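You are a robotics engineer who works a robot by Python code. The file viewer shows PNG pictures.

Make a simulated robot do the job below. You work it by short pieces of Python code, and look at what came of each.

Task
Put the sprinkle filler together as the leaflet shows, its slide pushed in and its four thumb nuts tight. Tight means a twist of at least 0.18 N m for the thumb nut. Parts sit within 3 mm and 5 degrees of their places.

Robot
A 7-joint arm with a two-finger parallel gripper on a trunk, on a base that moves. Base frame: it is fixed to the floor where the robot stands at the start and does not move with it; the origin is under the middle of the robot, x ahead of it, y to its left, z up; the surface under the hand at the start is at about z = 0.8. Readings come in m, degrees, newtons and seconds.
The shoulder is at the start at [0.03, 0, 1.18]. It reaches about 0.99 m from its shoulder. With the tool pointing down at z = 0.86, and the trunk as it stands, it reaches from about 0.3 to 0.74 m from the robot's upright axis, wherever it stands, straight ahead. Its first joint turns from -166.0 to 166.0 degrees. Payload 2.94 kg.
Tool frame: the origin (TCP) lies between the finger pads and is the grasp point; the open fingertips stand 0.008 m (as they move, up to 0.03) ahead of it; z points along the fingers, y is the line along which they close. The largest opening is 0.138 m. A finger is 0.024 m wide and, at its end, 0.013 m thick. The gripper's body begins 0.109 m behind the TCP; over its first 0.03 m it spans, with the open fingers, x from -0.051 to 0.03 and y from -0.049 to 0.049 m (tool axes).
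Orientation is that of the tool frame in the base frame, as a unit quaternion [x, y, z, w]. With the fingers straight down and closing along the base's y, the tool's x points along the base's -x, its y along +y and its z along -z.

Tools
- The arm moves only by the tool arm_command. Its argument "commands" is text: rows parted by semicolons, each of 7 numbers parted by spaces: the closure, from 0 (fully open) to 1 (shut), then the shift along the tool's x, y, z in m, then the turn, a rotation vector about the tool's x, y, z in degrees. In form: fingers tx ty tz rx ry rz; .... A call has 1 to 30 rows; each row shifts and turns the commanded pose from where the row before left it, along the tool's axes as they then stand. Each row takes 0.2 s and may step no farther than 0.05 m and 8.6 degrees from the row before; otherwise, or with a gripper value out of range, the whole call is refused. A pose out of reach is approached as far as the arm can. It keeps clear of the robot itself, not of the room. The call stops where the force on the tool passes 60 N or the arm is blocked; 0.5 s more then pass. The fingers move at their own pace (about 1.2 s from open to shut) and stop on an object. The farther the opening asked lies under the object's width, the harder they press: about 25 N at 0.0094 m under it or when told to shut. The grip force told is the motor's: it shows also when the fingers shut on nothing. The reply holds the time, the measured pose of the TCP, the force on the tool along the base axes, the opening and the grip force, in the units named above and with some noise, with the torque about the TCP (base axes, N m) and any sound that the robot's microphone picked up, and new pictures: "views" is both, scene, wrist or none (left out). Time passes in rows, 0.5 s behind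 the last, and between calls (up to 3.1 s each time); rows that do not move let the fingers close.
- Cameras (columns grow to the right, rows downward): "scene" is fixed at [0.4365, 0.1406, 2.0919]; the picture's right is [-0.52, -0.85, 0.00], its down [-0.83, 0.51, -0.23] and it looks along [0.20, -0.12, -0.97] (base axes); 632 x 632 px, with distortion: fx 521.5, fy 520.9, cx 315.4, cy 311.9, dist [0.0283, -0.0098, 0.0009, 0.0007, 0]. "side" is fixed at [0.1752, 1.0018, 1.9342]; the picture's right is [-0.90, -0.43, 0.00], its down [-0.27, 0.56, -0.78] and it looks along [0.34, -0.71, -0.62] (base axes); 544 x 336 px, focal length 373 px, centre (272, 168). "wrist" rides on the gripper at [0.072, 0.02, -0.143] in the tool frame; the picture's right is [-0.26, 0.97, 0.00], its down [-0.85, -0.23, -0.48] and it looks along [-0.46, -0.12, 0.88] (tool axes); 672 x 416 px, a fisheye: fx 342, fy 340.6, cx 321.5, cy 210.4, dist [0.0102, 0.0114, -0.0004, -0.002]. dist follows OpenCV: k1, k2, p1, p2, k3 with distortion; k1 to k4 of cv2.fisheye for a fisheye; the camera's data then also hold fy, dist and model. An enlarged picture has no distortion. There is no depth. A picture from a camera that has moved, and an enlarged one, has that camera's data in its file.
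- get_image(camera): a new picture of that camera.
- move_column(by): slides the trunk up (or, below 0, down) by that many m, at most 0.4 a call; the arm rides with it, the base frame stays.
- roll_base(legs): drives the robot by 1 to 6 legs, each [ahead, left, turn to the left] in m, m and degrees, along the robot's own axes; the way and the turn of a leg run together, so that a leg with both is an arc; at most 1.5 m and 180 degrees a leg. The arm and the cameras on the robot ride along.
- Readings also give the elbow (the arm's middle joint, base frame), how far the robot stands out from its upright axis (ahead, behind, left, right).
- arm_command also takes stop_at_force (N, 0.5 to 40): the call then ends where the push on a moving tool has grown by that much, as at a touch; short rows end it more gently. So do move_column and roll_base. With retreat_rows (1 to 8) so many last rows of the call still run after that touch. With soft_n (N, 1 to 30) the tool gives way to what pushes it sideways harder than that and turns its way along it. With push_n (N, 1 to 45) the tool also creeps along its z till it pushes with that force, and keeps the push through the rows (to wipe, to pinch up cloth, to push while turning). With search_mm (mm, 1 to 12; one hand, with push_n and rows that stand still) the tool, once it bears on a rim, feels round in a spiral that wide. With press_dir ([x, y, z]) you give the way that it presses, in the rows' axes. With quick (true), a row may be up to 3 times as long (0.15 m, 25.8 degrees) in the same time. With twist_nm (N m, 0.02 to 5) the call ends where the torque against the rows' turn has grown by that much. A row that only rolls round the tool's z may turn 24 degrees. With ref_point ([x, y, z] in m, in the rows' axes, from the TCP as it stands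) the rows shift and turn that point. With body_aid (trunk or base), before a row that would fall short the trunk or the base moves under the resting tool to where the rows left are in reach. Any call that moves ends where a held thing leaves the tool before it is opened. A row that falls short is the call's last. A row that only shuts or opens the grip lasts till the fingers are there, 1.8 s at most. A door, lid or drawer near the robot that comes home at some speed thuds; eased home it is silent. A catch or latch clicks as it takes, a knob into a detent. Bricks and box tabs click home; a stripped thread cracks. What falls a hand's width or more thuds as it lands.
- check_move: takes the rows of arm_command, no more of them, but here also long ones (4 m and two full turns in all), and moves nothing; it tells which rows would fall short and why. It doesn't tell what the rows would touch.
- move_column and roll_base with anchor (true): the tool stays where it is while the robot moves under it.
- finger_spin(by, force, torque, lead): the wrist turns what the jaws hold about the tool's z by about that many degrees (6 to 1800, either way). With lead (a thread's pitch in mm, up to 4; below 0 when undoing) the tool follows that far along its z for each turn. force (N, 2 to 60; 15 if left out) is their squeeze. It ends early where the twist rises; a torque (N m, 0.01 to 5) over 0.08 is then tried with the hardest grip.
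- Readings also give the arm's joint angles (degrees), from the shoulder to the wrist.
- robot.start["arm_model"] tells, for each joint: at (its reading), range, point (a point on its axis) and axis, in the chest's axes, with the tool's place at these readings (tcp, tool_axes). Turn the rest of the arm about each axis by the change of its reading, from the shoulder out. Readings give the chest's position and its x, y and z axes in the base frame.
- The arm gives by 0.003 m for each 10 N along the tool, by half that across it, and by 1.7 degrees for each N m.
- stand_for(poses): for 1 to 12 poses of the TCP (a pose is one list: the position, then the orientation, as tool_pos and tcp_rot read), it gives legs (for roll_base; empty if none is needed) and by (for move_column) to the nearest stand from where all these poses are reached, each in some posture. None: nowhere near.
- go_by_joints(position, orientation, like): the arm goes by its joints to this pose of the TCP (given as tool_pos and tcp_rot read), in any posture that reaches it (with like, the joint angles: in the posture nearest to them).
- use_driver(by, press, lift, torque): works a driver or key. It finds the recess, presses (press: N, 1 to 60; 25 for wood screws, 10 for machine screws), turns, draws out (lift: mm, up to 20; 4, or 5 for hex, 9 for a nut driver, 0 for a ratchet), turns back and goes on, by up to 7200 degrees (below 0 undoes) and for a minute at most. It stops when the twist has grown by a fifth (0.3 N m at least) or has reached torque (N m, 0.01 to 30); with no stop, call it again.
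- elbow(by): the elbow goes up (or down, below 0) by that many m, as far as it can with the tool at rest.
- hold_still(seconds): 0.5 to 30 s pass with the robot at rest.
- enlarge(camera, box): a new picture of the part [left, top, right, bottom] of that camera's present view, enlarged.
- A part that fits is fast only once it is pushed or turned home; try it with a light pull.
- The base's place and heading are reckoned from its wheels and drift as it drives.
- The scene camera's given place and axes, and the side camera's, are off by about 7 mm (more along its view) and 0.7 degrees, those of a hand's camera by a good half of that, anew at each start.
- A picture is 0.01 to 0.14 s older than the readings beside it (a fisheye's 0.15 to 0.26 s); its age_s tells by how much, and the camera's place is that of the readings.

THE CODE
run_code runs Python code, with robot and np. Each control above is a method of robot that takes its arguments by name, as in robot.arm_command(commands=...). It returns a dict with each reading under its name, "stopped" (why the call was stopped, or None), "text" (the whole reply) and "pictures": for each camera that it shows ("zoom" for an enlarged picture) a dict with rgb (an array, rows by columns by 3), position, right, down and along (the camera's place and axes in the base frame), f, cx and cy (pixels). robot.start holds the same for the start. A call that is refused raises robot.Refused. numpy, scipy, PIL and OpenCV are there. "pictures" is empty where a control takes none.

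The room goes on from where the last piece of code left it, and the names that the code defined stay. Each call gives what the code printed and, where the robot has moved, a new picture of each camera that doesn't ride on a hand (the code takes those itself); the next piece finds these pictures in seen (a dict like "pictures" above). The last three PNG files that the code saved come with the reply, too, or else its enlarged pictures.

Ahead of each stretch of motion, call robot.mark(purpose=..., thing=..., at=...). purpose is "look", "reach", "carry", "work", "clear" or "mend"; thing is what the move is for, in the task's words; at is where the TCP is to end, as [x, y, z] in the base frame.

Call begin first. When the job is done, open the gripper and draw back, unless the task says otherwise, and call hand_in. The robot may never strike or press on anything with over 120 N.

Request:
begin()

```text
The code runs in /workdir/runs/start0.
clock: 0.0
tool_pos: [0.4284, -0.0579, 1.1155]
tcp_rot: [0.0, 1.0, -0.001, 0.0]
ft_force: [-0.1, 0.5, 1.3]
wrist_torque: [0.05, -0.02, -0.01]
opening: 0.1379
gripper_force: 0.1
joint angles: [18.5, 7.9, 11.0, 112.2, -1.7, 60.1, -6.7]
elbow: [0.1101, -0.0189, 1.5307]
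trunk travel left (down, up): [-0.4, 0.054]
robot x, y, heading: [0.0001, -0.0019, 0.2]
stands out: [0.48, 0.283, 0.283, 0.283]
chest position: [-0.0, 0.001, 1.1798]
chest axes: [[1.0, 0.0, 0.0], [0.0, 1.0, 0.0], [0.0, 0.0, 1.0]]
at 0 s; pictures: scene, side
```

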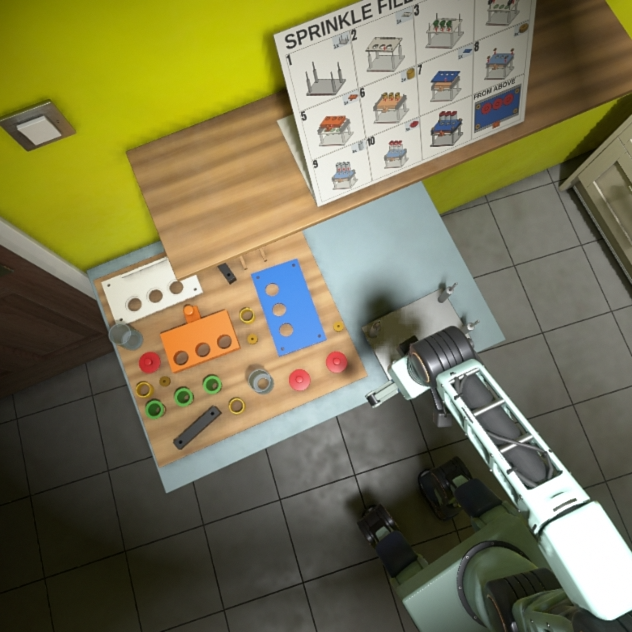

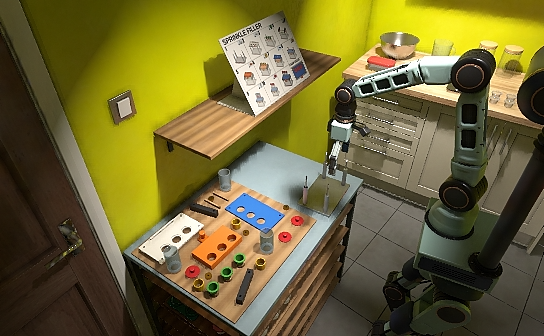

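```python
from PIL import Image
import cv2, json
print(robot.start.keys())
print(robot.start['arm_model'])
def save(p,name):
    Image.fromarray(p['rgb']).save(name)
r=robot.enlarge(camera='scene',box=[270,0,540,210])
print(r['text'])
print({k:v for k,v in r['pictures']['zoom'].items() if k!='rgb'}, r['pictures']['zoom']['rgb'].shape)
save(r['pictures']['zoom'],'a.png')
r=robot.enlarge(camera='side',box=[210,5,320,120]); save(r['pictures']['zoom'],'b.png')
r=robot.get_image(camera='wrist'); save(r['pictures']['wrist'],'c.png')
print({k:v for k,v in r['pictures']['wrist'].items() if k!='rgb'})
```

```text
dict_keys(['stopped', 'text', 'clock', 'tool_pos', 'tcp_rot', 'ft_force', 'wrist_torque', 'opening', 'gripper_force', 'joint angles', 'elbow', 'trunk travel left (down, up)', 'robot x, y, heading', 'stands out', 'chest position', 'chest axes', 'pictures', 'arm_model'])
{'at': [18.5, 7.86, 11.04, 112.17, -1.74, 60.13, -6.69], 'range': [[-164.0, 164.0], [-84.0, 118.0], [-147.0, 147.0], [2.0, 147.0], [-164.0, 164.0], [-115.0, 115.0], [-172.0, 172.0]], 'point': [[0.03, 0.0, -0.14], [0.03, 0.0, 0.0], [0.044, -0.0047, 0.107], [0.1103, -0.02, 0.352], [0.2236, -0.0343, 0.3259], [0.4285, -0.0584, 0.2073], [0.4285, -0.0584, 0.1373]], 'axis': [[0.0, 0.0, -1.0], [0.3172, 0.9484, 0.0], [0.1297, -0.0434, 0.9906], [0.1315, 0.991, 0.0262], [0.8612, -0.1011, -0.4981], [0.1165, 0.9932, -0.0002], [0.0, -0.0002, -1.0]], 'slides': [False, False, False, False, False, False, False], 'tcp': [0.4285, -0.0584, -0.0647], 'tool_axes': [[-1.0, 0.0001, 0.0], [0.0001, 1.0, -0.0002], [0.0, -0.0002, -1.0]]}
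2.35 times; it has an f, cx and cy of its own
{'position': array([0.4365, 0.1406, 2.0919]), 'right': array([-0.5214, -0.8533,  0.    ]), 'down': array([-0.8307,  0.5075, -0.2289]), 'along': array([ 0.1953, -0.1193, -0.9735]), 'f': 1227.2, 'cx': 106.7, 'cy': 752.2, 'age_s': 0.035} (632, 632, 3)
{'position': array([ 0.3564, -0.0374,  1.2591]), 'right': array([ 2.604e-01,  9.656e-01, -6.000e-04]), 'down': array([ 0.8493, -0.2287,  0.4759]), 'along': array([ 0.4594, -0.1245, -0.8795]), 'f': 342.0, 'cx': 321.5, 'cy': 210.4, 'fy': 340.6, 'dist': array([ 0.0102,  0.0114, -0.0004, -0.002 ]), 'model': 'fisheye', 'age_s': 0.242}
at 0 s; pictures: a.png, b.png, c.png
```

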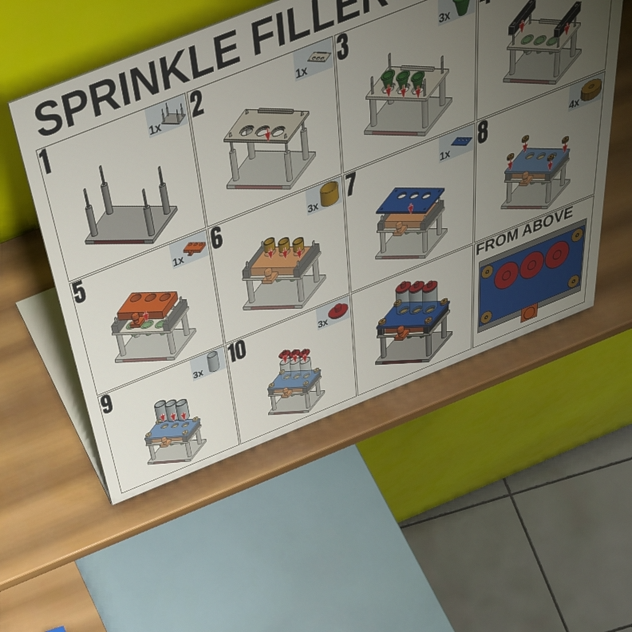

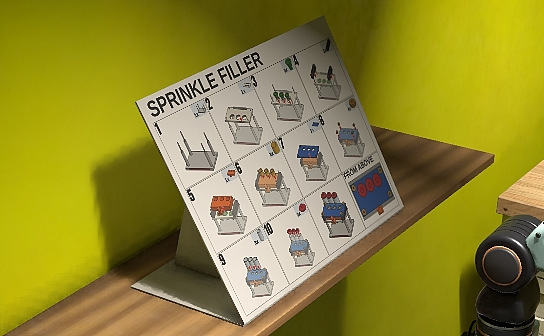

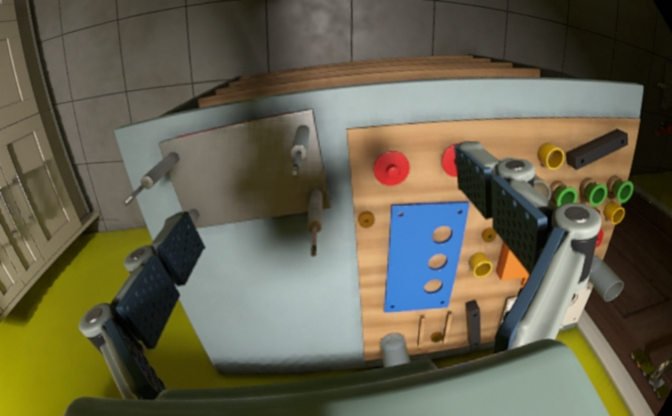

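```python
def zoom(cam,box,name=None):
    r=robot.enlarge(camera=cam,box=box); p=r['pictures']['zoom']
    if name: save(p,name)
    return p
zoom('scene',[285,30,365,110],'a.png')
zoom('scene',[345,10,425,90],'b.png')
zoom('scene',[405,0,485,80],'c.png')
```

```text
at 0 s; pictures: a.png, b.png, c.png
```

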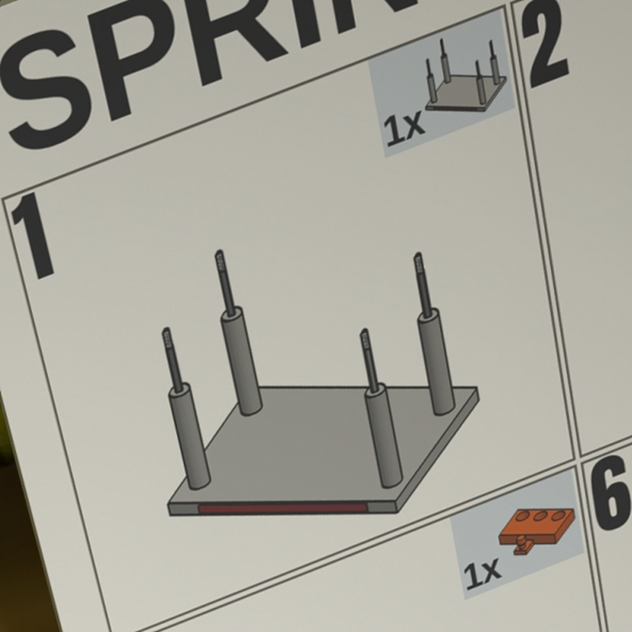

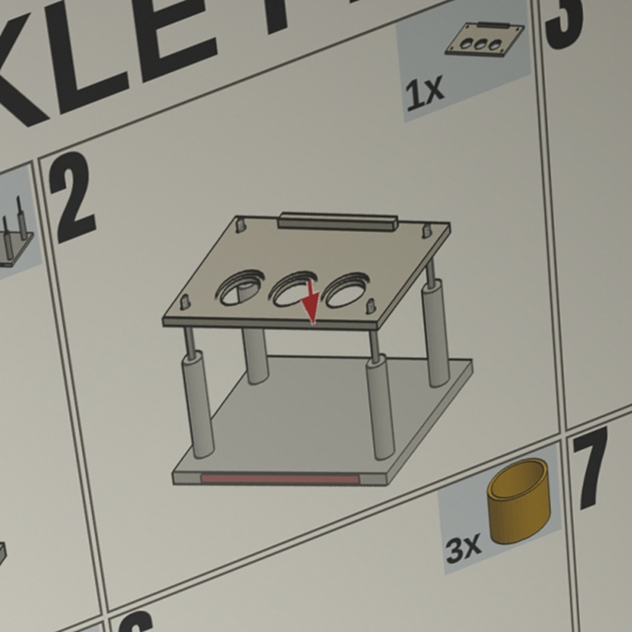

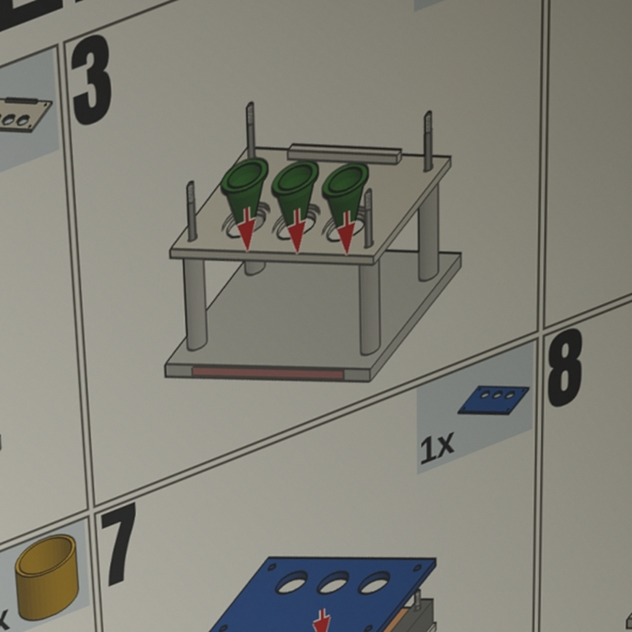

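```python
zoom('scene',[465,0,545,80],'a.png')
zoom('scene',[295,85,375,165],'b.png')
zoom('scene',[350,60,430,140],'c.png')
```

```text
at 0 s; pictures: a.png, b.png, c.png
```

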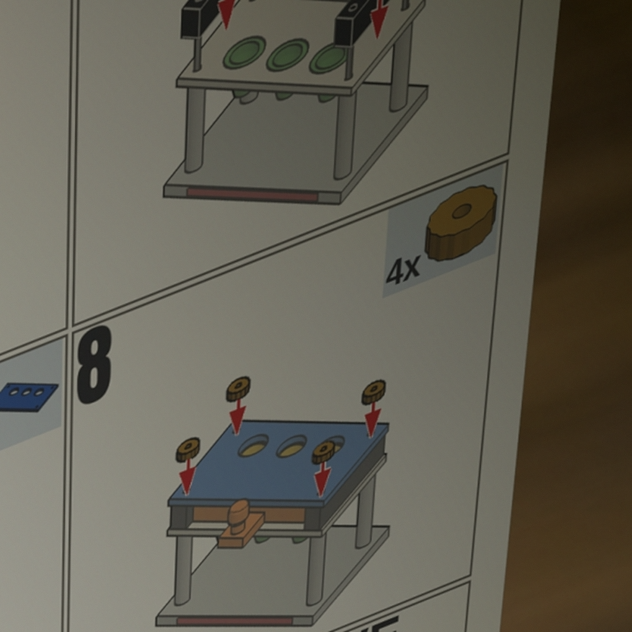

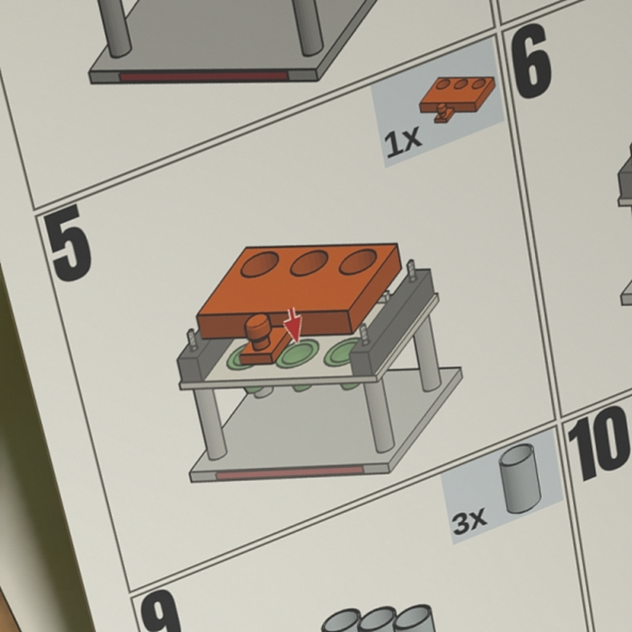

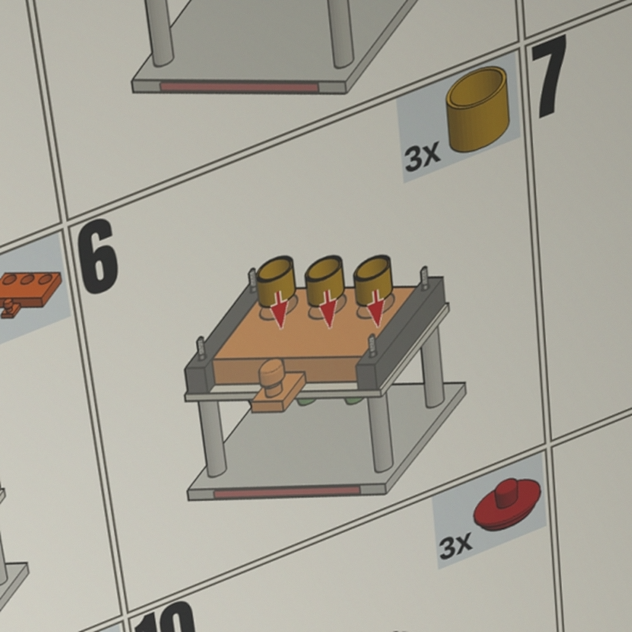

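```python
zoom('scene',[405,40,485,120],'a.png')
zoom('scene',[410,60,530,170],'b.png')
zoom('scene',[305,110,425,210],'c.png')
```

```text
at 0 s; pictures: a.png, b.png, c.png
```

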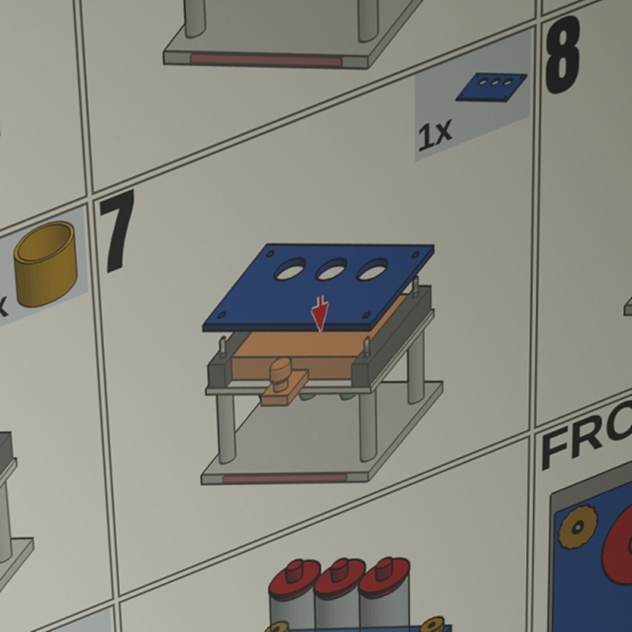

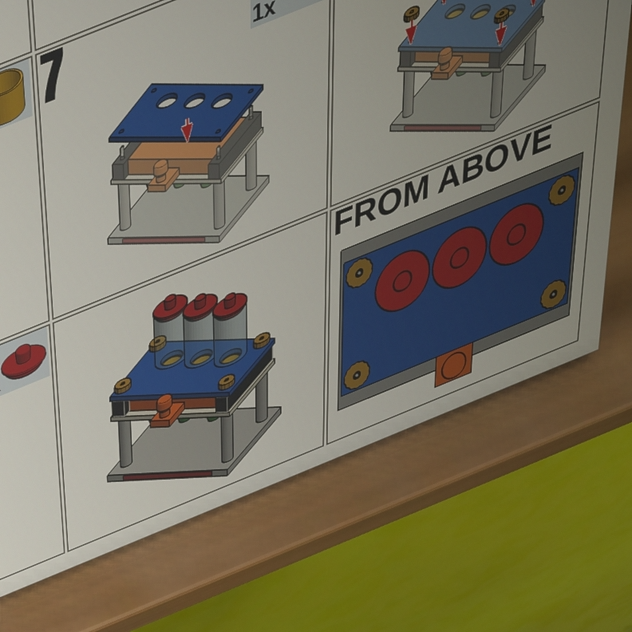

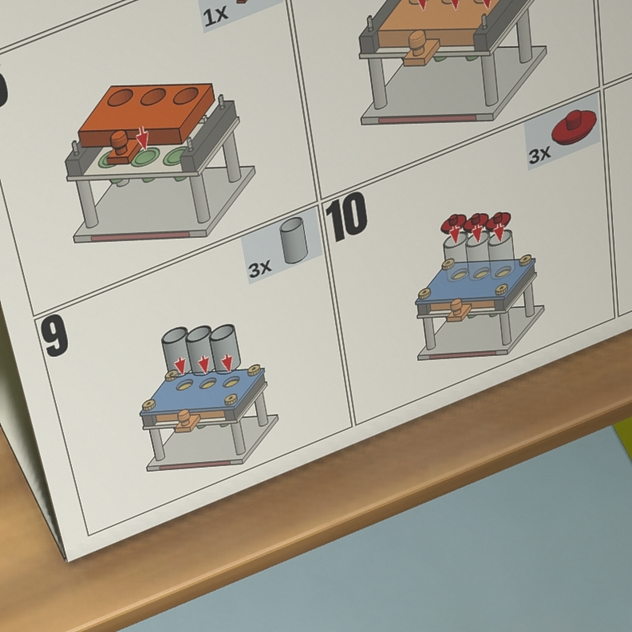

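```python
zoom('scene',[90,220,370,500],'a.png')
zoom('side',[125,150,365,330],'b.png')
zoom('scene',[350,260,500,410],'c.png')
```

```text
at 0 s; pictures: a.png, b.png, c.png
```

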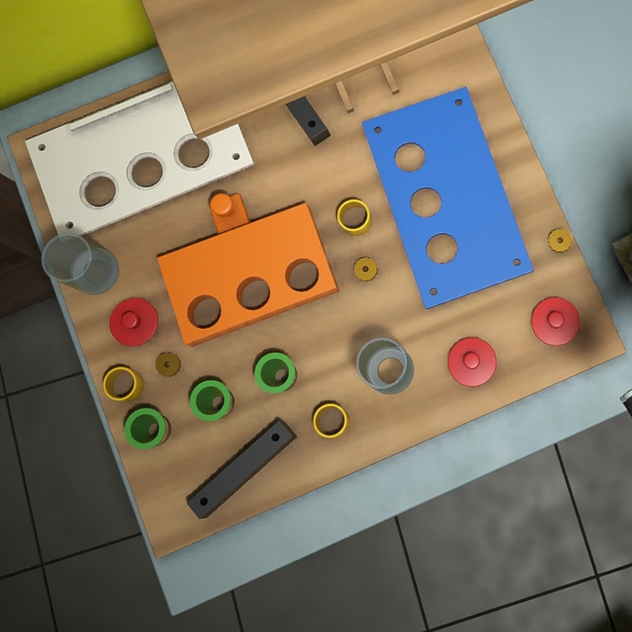

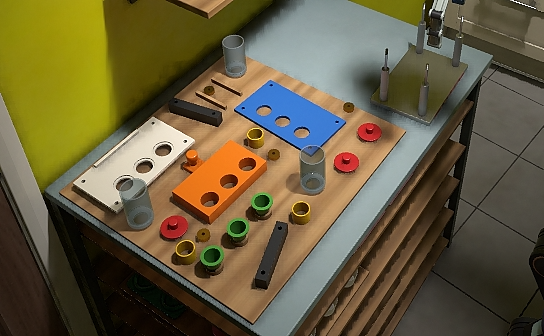

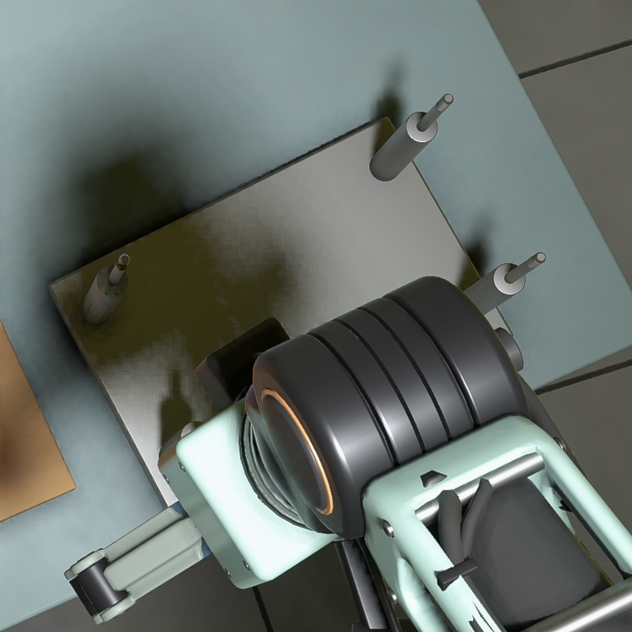

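```python
zoom('side',[125,205,255,305],'a.png')
zoom('side',[185,160,315,255],'b.png')
zoom('side',[285,145,375,225],'c.png')
```

```text
at 0 s; pictures: a.png, b.png, c.png
```

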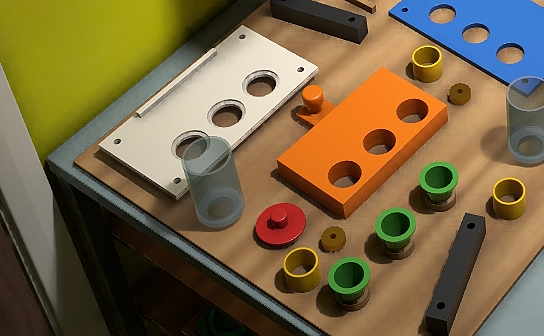

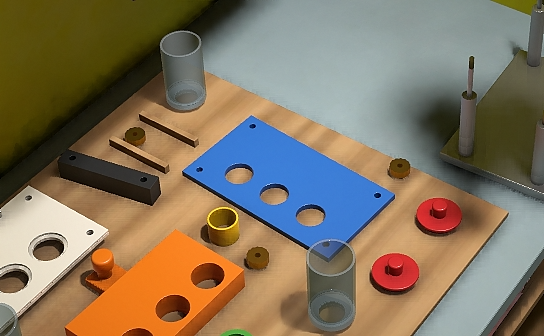

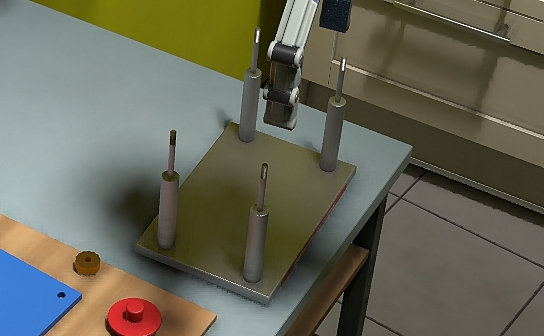

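```python
from scipy.spatial.transform import Rotation as Rot
from scipy.optimize import least_squares
def camR(p): return np.array([p['right'],p['down'],p['along']])
def ray(p,u,v):
    fy=p.get('fy',p['f'])
    K=np.array([[p['f'],0,p['cx']],[0,fy,p['cy']],[0,0,1.]])
    pt=np.array([[[u,v]]],float)
    if p.get('model')=='fisheye':
        x=cv2.fisheye.undistortPoints(pt,K,np.array(p['dist'],float))[0,0]
    elif p.get('dist') is not None:
        x=cv2.undistortPoints(pt,K,np.array(p['dist'],float))[0,0]
    else: x=np.array([(u-p['cx'])/p['f'],(v-p['cy'])/fy])
    d=camR(p).T@np.array([x[0],x[1],1.]); return d/np.linalg.norm(d)
def onz(p,u,v,z):
    d=ray(p,u,v); o=np.array(p['position']); return o+d*(z-o[2])/d[2]
def proj(p,P):
    P=np.atleast_2d(np.array(P,float)); c=(P-np.array(p['position']))@camR(p).T
    fy=p.get('fy',p['f'])
    if p.get('model')=='fisheye':
        r=np.hypot(c[:,0],c[:,1]); th=np.arctan2(r,c[:,2]); k=p['dist']
        td=th*(1+k[0]*th**2+k[1]*th**4+k[2]*th**6+k[3]*th**8); s=td/np.maximum(r,1e-12)
        x=c[:,0]*s;y=c[:,1]*s
    else:
        x=c[:,0]/c[:,2];y=c[:,1]/c[:,2]
        if p.get('dist') is not None:
            k=p['dist'];r2=x*x+y*y;g=1+k[0]*r2+k[1]*r2**2+k[4]*r2**3
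            x,y=x*g+2*k[2]*x*y+k[3]*(r2+2*x*x), y*g+k[2]*(r2+2*y*y)+2*k[3]*x*y
    return np.stack([x*p['f']+p['cx'],y*fy+p['cy']],1)
def tri(obs):
    A=np.zeros((3,3));b=np.zeros(3);L=[]
    for p,u,v in obs:
        d=ray(p,u,v);o=np.array(p['position']);M=np.eye(3)-np.outer(d,d);A+=M;b+=M@o;L.append((M,o))
    X=np.linalg.solve(A,b)
    return X,[float(np.linalg.norm(M@(X-o))) for M,o in L]
S0=robot.start['pictures']['scene']; D0=robot.start['pictures']['side']
print({k:v for k,v in S0.items() if k!='rgb'});print({k:v for k,v in D0.items() if k!='rgb'})
np.set_printoptions(precision=4,suppress=True)
ZS={};ZD={}
ZS['a']=zoom('scene',[95,245,205,355],'a.png')
ZD['a']=zoom('side',[130,210,220,266],'b.png')
ZS['b']=zoom('scene',[235,250,345,360],'c.png')
```

```text
{'position': array([0.4365, 0.1406, 2.0919]), 'right': array([-0.5214, -0.8533,  0.    ]), 'down': array([-0.8307,  0.5075, -0.2289]), 'along': array([ 0.1953, -0.1193, -0.9735]), 'f': 521.5, 'cx': 315.4, 'cy': 311.9, 'fy': 520.9, 'dist': array([ 0.0283, -0.0098,  0.0009,  0.0007,  0.    ]), 'model': 'radial', 'age_s': 0.035}
{'position': array([0.1752, 1.0018, 1.9342]), 'right': array([-0.9026, -0.4305,  0.    ]), 'down': array([-0.2672,  0.5604, -0.784 ]), 'along': array([ 0.3375, -0.7076, -0.6208]), 'f': 373.3, 'cx': 272.0, 'cy': 168.0, 'age_s': 0.02}
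at 0 s; pictures: a.png, b.png, c.png
```

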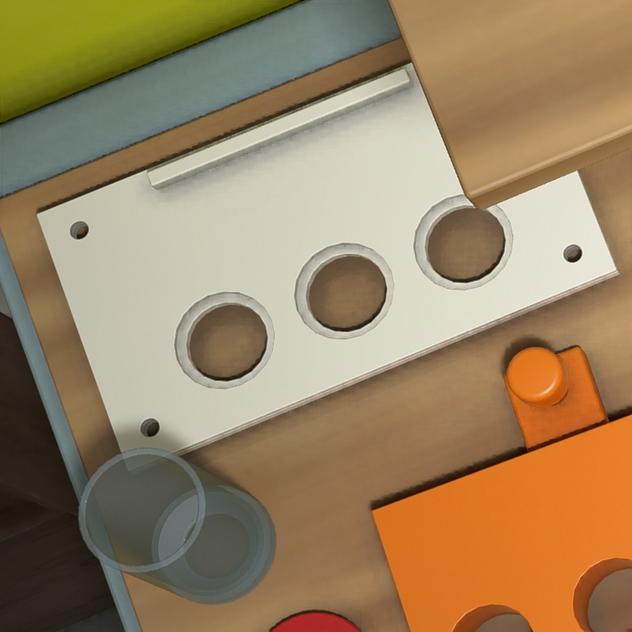

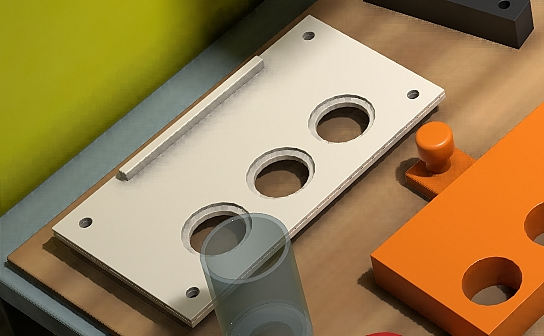

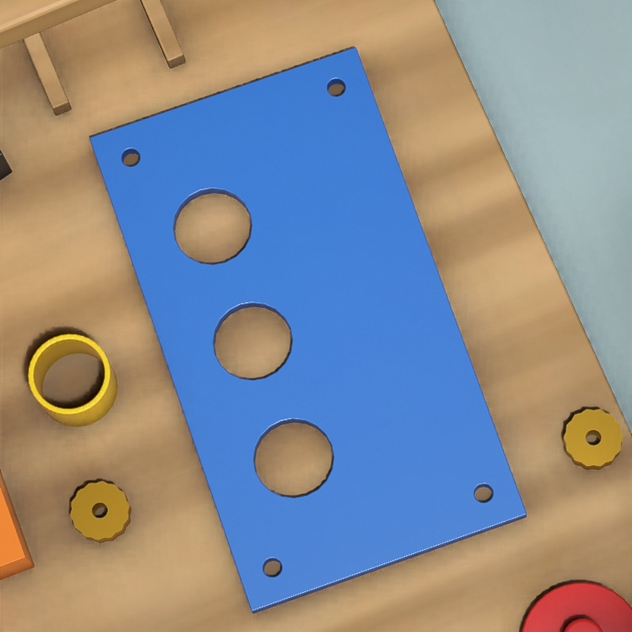

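```python
ZD['b']=zoom('side',[215,185,305,241],'a.png')
ZS['c']=zoom('scene',[125,345,235,455],'b.png')
ZD['c']=zoom('side',[175,250,265,306],'c.png')
```

```text
at 0 s; pictures: a.png, b.png, c.png
```

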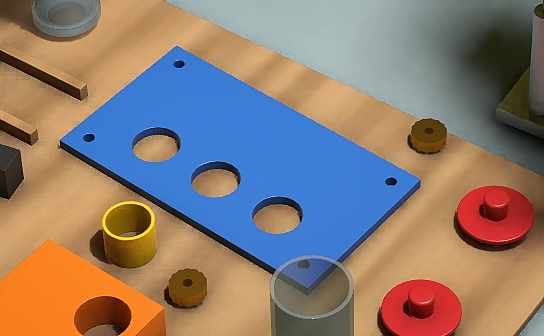

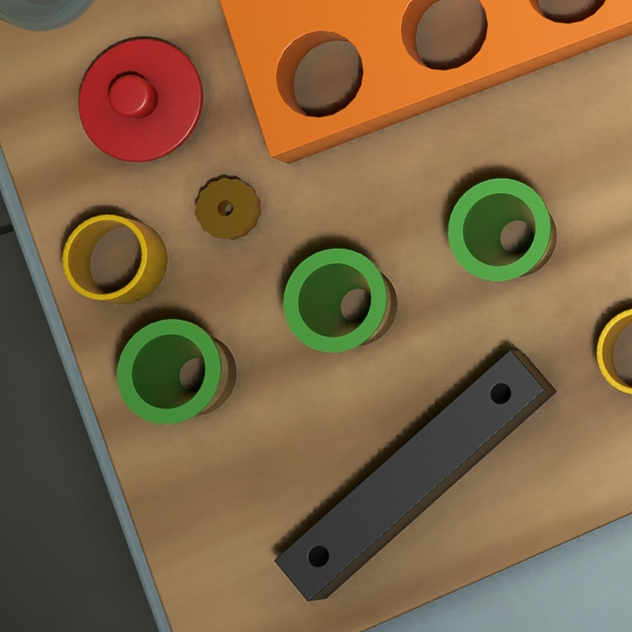

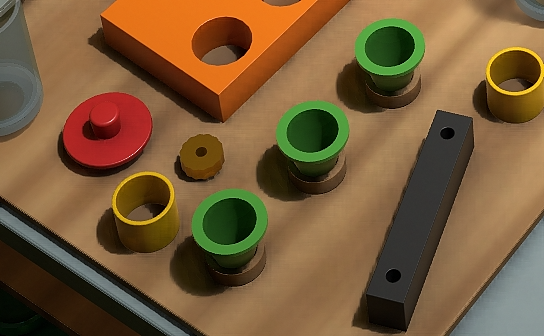

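```python
ZS['d']=zoom('scene',[150,285,260,395],'a.png')
ZD['d']=zoom('side',[170,165,260,221],'b.png')
ZD['e']=zoom('side',[175,218,265,274],'c.png')
```

```text
at 0 s; pictures: a.png, b.png, c.png
```

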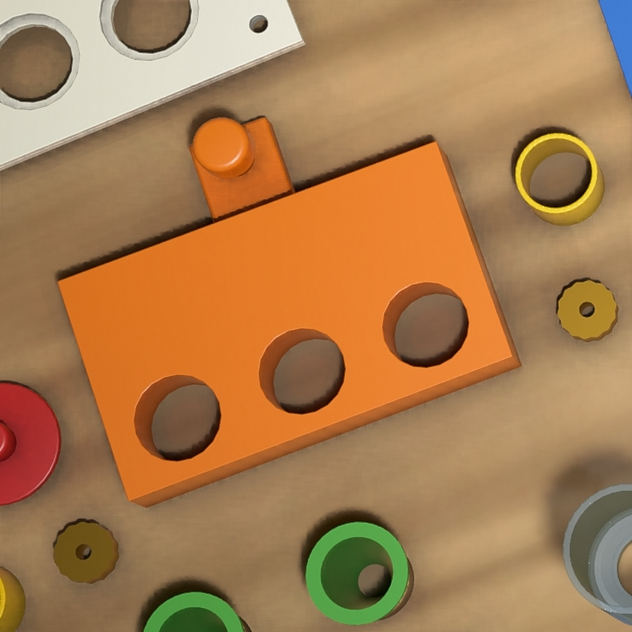

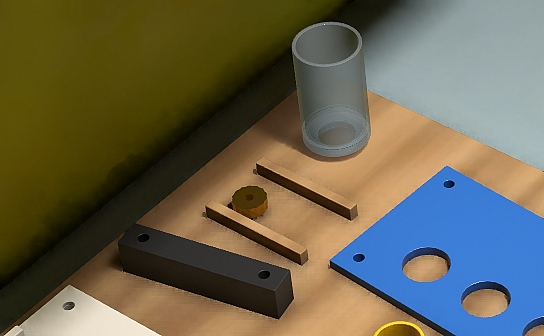

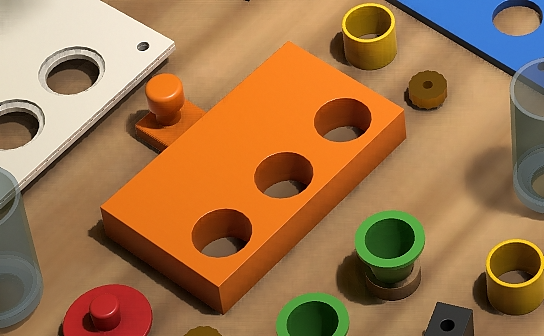

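```python
F={}
def add(n,*obs): F.setdefault(n,[]).extend(obs)
add('w_h1',(ZS['a'],79,230),(ZD['a'],85.5,222))   # back, +y
add('w_h2',(ZS['a'],150,427.5),(ZD['a'],192.5,292)) # front,+y
add('w_h3',(ZS['a'],572.5,253),(ZD['a'],413,94)) # front,-y
add('w_c1',(ZS['a'],37,212),(ZD['a'],52,228))
add('w_c3',(ZS['a'],616,270),(ZD['a'],445,90))
add('w_n2',(ZS['a'],344.5,291),(ZD['a'],280.5,172))
add('w_n3',(ZS['a'],463.5,242.5),(ZD['a'],342,118.5))
add('b_h1',(ZS['b'],130.5,157.5),(ZD['b'],89,137.5))
add('b_h2',(ZS['b'],336,87),(ZD['b'],179,64))
add('b_h3',(ZS['b'],483.5,493),(ZD['b'],391,181.5))
add('b_h4',(ZS['b'],272,567),(ZD['b'],303.5,264.5))
add('b_c1',(ZS['b'],90,136),(ZD['b'],60,141))
add('b_c2',(ZS['b'],356,47),(ZD['b'],177,45))
add('b_c3',(ZS['b'],526,514),(ZD['b'],421,180))
add('b_m1',(ZS['b'],212.5,226),(ZD['b'],156.5,144.5))
add('b_m2',(ZS['b'],252.5,340.5),(ZD['b'],216,179))
add('b_m3',(ZS['b'],293.5,457.5),(ZD['b'],277.5,215))
add('nutA',(ZS['b'],593,437.5),(ZD['b'],428.5,130.5))
add('nutB',(ZS['b'],99.5,510),(ZD['b'],187.5,283))
add('nutC',(ZS['c'],225.5,208),(ZD['c'],202,151.5))
add('bushA',(ZS['b'],69.5,374.5),(ZD['b'],129,220))
add('bushB',(ZS['c'],106.5,257.5),(ZD['c'],143,197))
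add('noz1',(ZS['c'],169,371.5),(ZD['c'],229.5,219))
add('noz2',(ZS['c'],335,300),(ZD['c'],312.5,130.5))
add('noz3',(ZS['c'],499.5,229.5),(ZD['c'],390,46))
add('r1_h1',(ZS['c'],318.5,556),(ZD['c'],393.5,275))
add('r1_h2',(ZS['c'],500.5,393),(ZD['c'],447.5,132.5))
add('s_c1',(ZS['d'],58,280),(ZD['e'],100,207))
add('s_c2',(ZS['d'],436,141),(ZD['e'],289,41))
add('s_c3',(ZS['d'],513,356),(ZD['e'],405,110))
add('s_c4',(ZS['d'],129,500),(ZD['e'],219,287))
add('s_c4b',(ZS['d'],146,507),(ZD['e'],223,314))
add('s_m1',(ZS['d'],177.5,417.5),(ZD['e'],222,233))
add('s_m2',(ZS['d'],302,371),(ZD['e'],284,175))
add('s_m3',(ZS['d'],425.5,324.5),(ZD['e'],343,120))
add('s_knob',(ZS['d'],220.5,145),(ZD['e'],163,86))
for n,o in F.items():
    X,e=tri(o); print(n,X,np.round(e,4))
W0=robot.get_image(camera='wrist')['pictures']['wrist']
ZW={}
ZW['a']=zoom('wrist',[110,90,350,270],'a.png')
ZW['b']=zoom('wrist',[340,170,540,370],'b.png')
print({k:v for k,v in ZW['a'].items() if k!='rgb'})
```

```text
w_h1 [1.0073 0.3875 0.8382] [0.0079 0.0079]
w_h2 [0.9135 0.4012 0.8364] [0.0076 0.0076]
w_h3 [0.8857 0.2095 0.8373] [0.0089 0.0089]
w_c1 [1.0243 0.3996 0.837 ] [0.0083 0.0083]
w_c3 [0.8692 0.1971 0.8368] [0.0091 0.0091]
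w_n2 [0.9229 0.3019 0.8375] [0.0081 0.0081]
w_n3 [0.9148 0.2477 0.8377] [0.0086 0.0086]
b_h1 [0.8336 0.0604 0.8254] [0.0099 0.0099]
b_h2 [ 0.8139 -0.0337  0.8251] [0.0105 0.0105]
b_h3 [0.625  0.0059 0.8216] [0.0098 0.0098]
b_h4 [0.6452 0.1001 0.8216] [0.0094 0.0094]
b_c1 [0.8518 0.0705 0.8235] [0.0102 0.0102]
b_c2 [ 0.8251 -0.0509  0.8255] [0.0105 0.0105]
b_c3 [ 0.6075 -0.0051  0.8206] [0.0101 0.0101]
b_m1 [0.788  0.0453 0.8242] [0.01 0.01]
b_m2 [0.7346 0.0565 0.8233] [0.0099 0.0099]
b_m3 [0.6812 0.0678 0.8221] [0.0096 0.0096]
nutA [ 0.6202 -0.0467  0.8262] [0.01 0.01]
nutB [0.7045 0.1508 0.8263] [0.0091 0.0091]
nutC [0.7265 0.3831 0.8258] [0.0077 0.0077]
bushA [0.7582 0.1323 0.844 ] [0.0092 0.0092]
bushB [0.7313 0.4318 0.8414] [0.0068 0.0068]
noz1 [0.6744 0.4287 0.8521] [0.0068 0.0068]
noz2 [0.6642 0.3577 0.8509] [0.0075 0.0075]
noz3 [0.6537 0.2863 0.8515] [0.008 0.008]
r1_h1 [0.5795 0.4138 0.8401] [0.0072 0.0072]
r1_h2 [0.5972 0.3194 0.841 ] [0.0078 0.0078]
s_c1 [0.8297 0.3356 0.8424] [0.0081 0.0081]
s_c2 [0.7976 0.1692 0.8435] [0.0092 0.0092]
s_c3 [0.7002 0.1872 0.8414] [0.0089 0.0089]
s_c4 [0.7319 0.3539 0.8411] [0.0079 0.0079]
s_c4b [0.7321 0.3538 0.8147] [0.0077 0.0077]
s_m1 [0.7516 0.3202 0.842 ] [0.0081 0.0081]
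s_m2 [0.7413 0.2661 0.8423] [0.0084 0.0084]
s_m3 [0.7311 0.212  0.8424] [0.0088 0.0088]
s_knob [0.8405 0.2477 0.8579] [0.008 0.008]
{'position': array([ 0.3564, -0.0374,  1.2591]), 'right': array([ 0.2604,  0.9656, -0.0006]), 'down': array([ 0.8493, -0.2287,  0.4759]), 'along': array([ 0.4594, -0.1245, -0.8795]), 'f': 811.3, 'cx': 601.1, 'cy': 425.7, 'age_s': 0.242}
at 0 s; pictures: a.png, b.png
```

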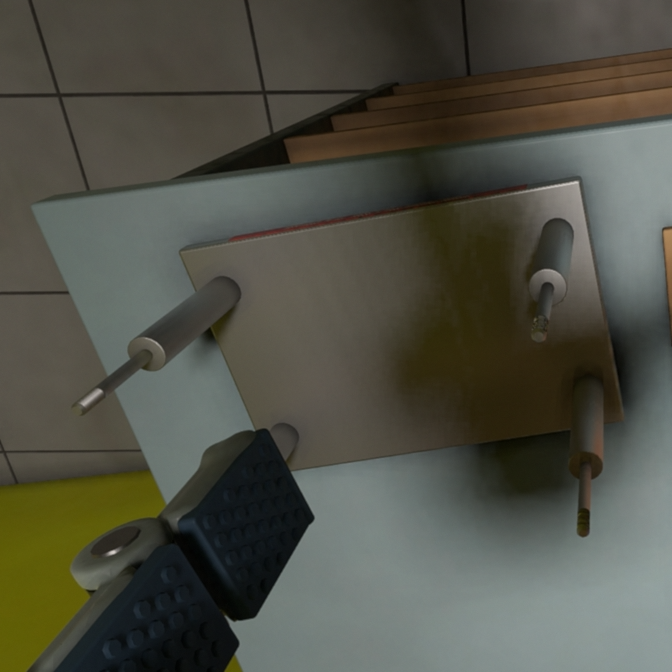

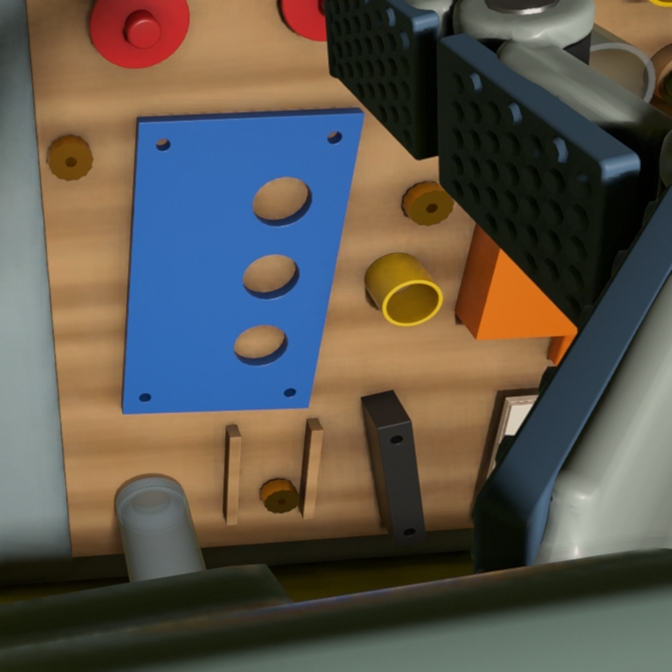

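```python
ZS['e']=zoom('scene',[425,275,495,345],'a.png')
ZD['f']=zoom('side',[285,160,375,216],'b.png')
ZS['f']=zoom('scene',[280,295,390,405],'c.png')
```

```text
at 0 s; pictures: a.png, b.png, c.png
```

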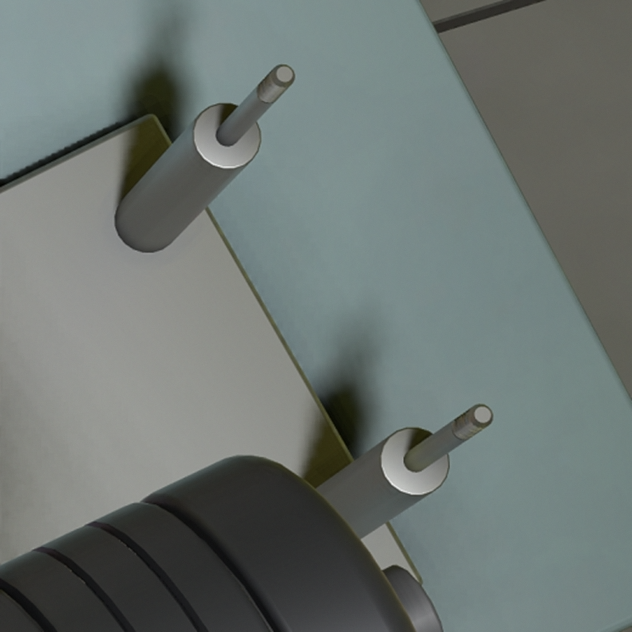

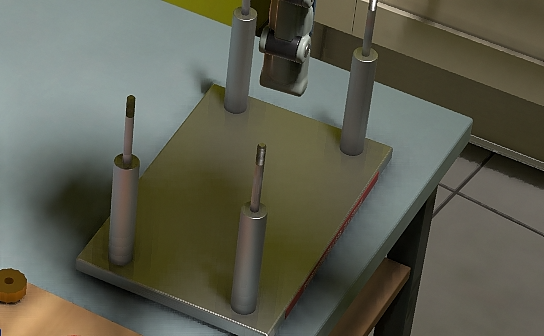

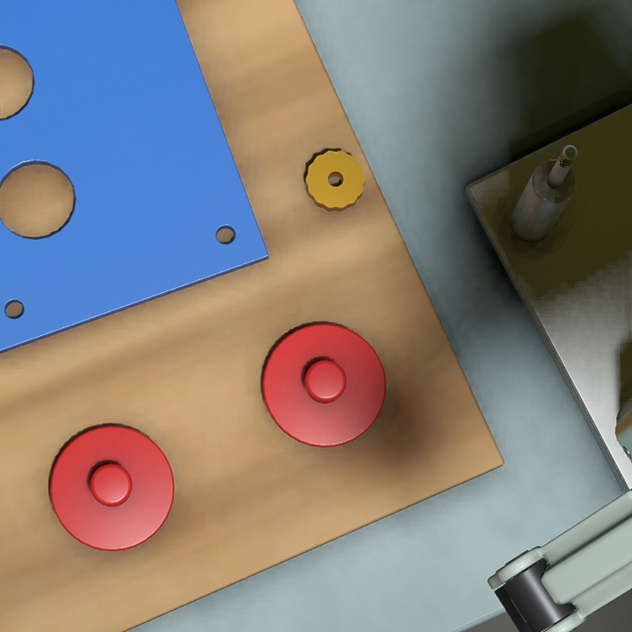

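```python
ZW['c']=zoom('wrist',[260,110,380,270],'a.png')
ZW['d']=zoom('wrist',[520,110,650,250],'b.png')
ZD['g']=zoom('side',[225,215,315,271],'c.png')
```

```text
at 0 s; pictures: a.png, b.png, c.png
```

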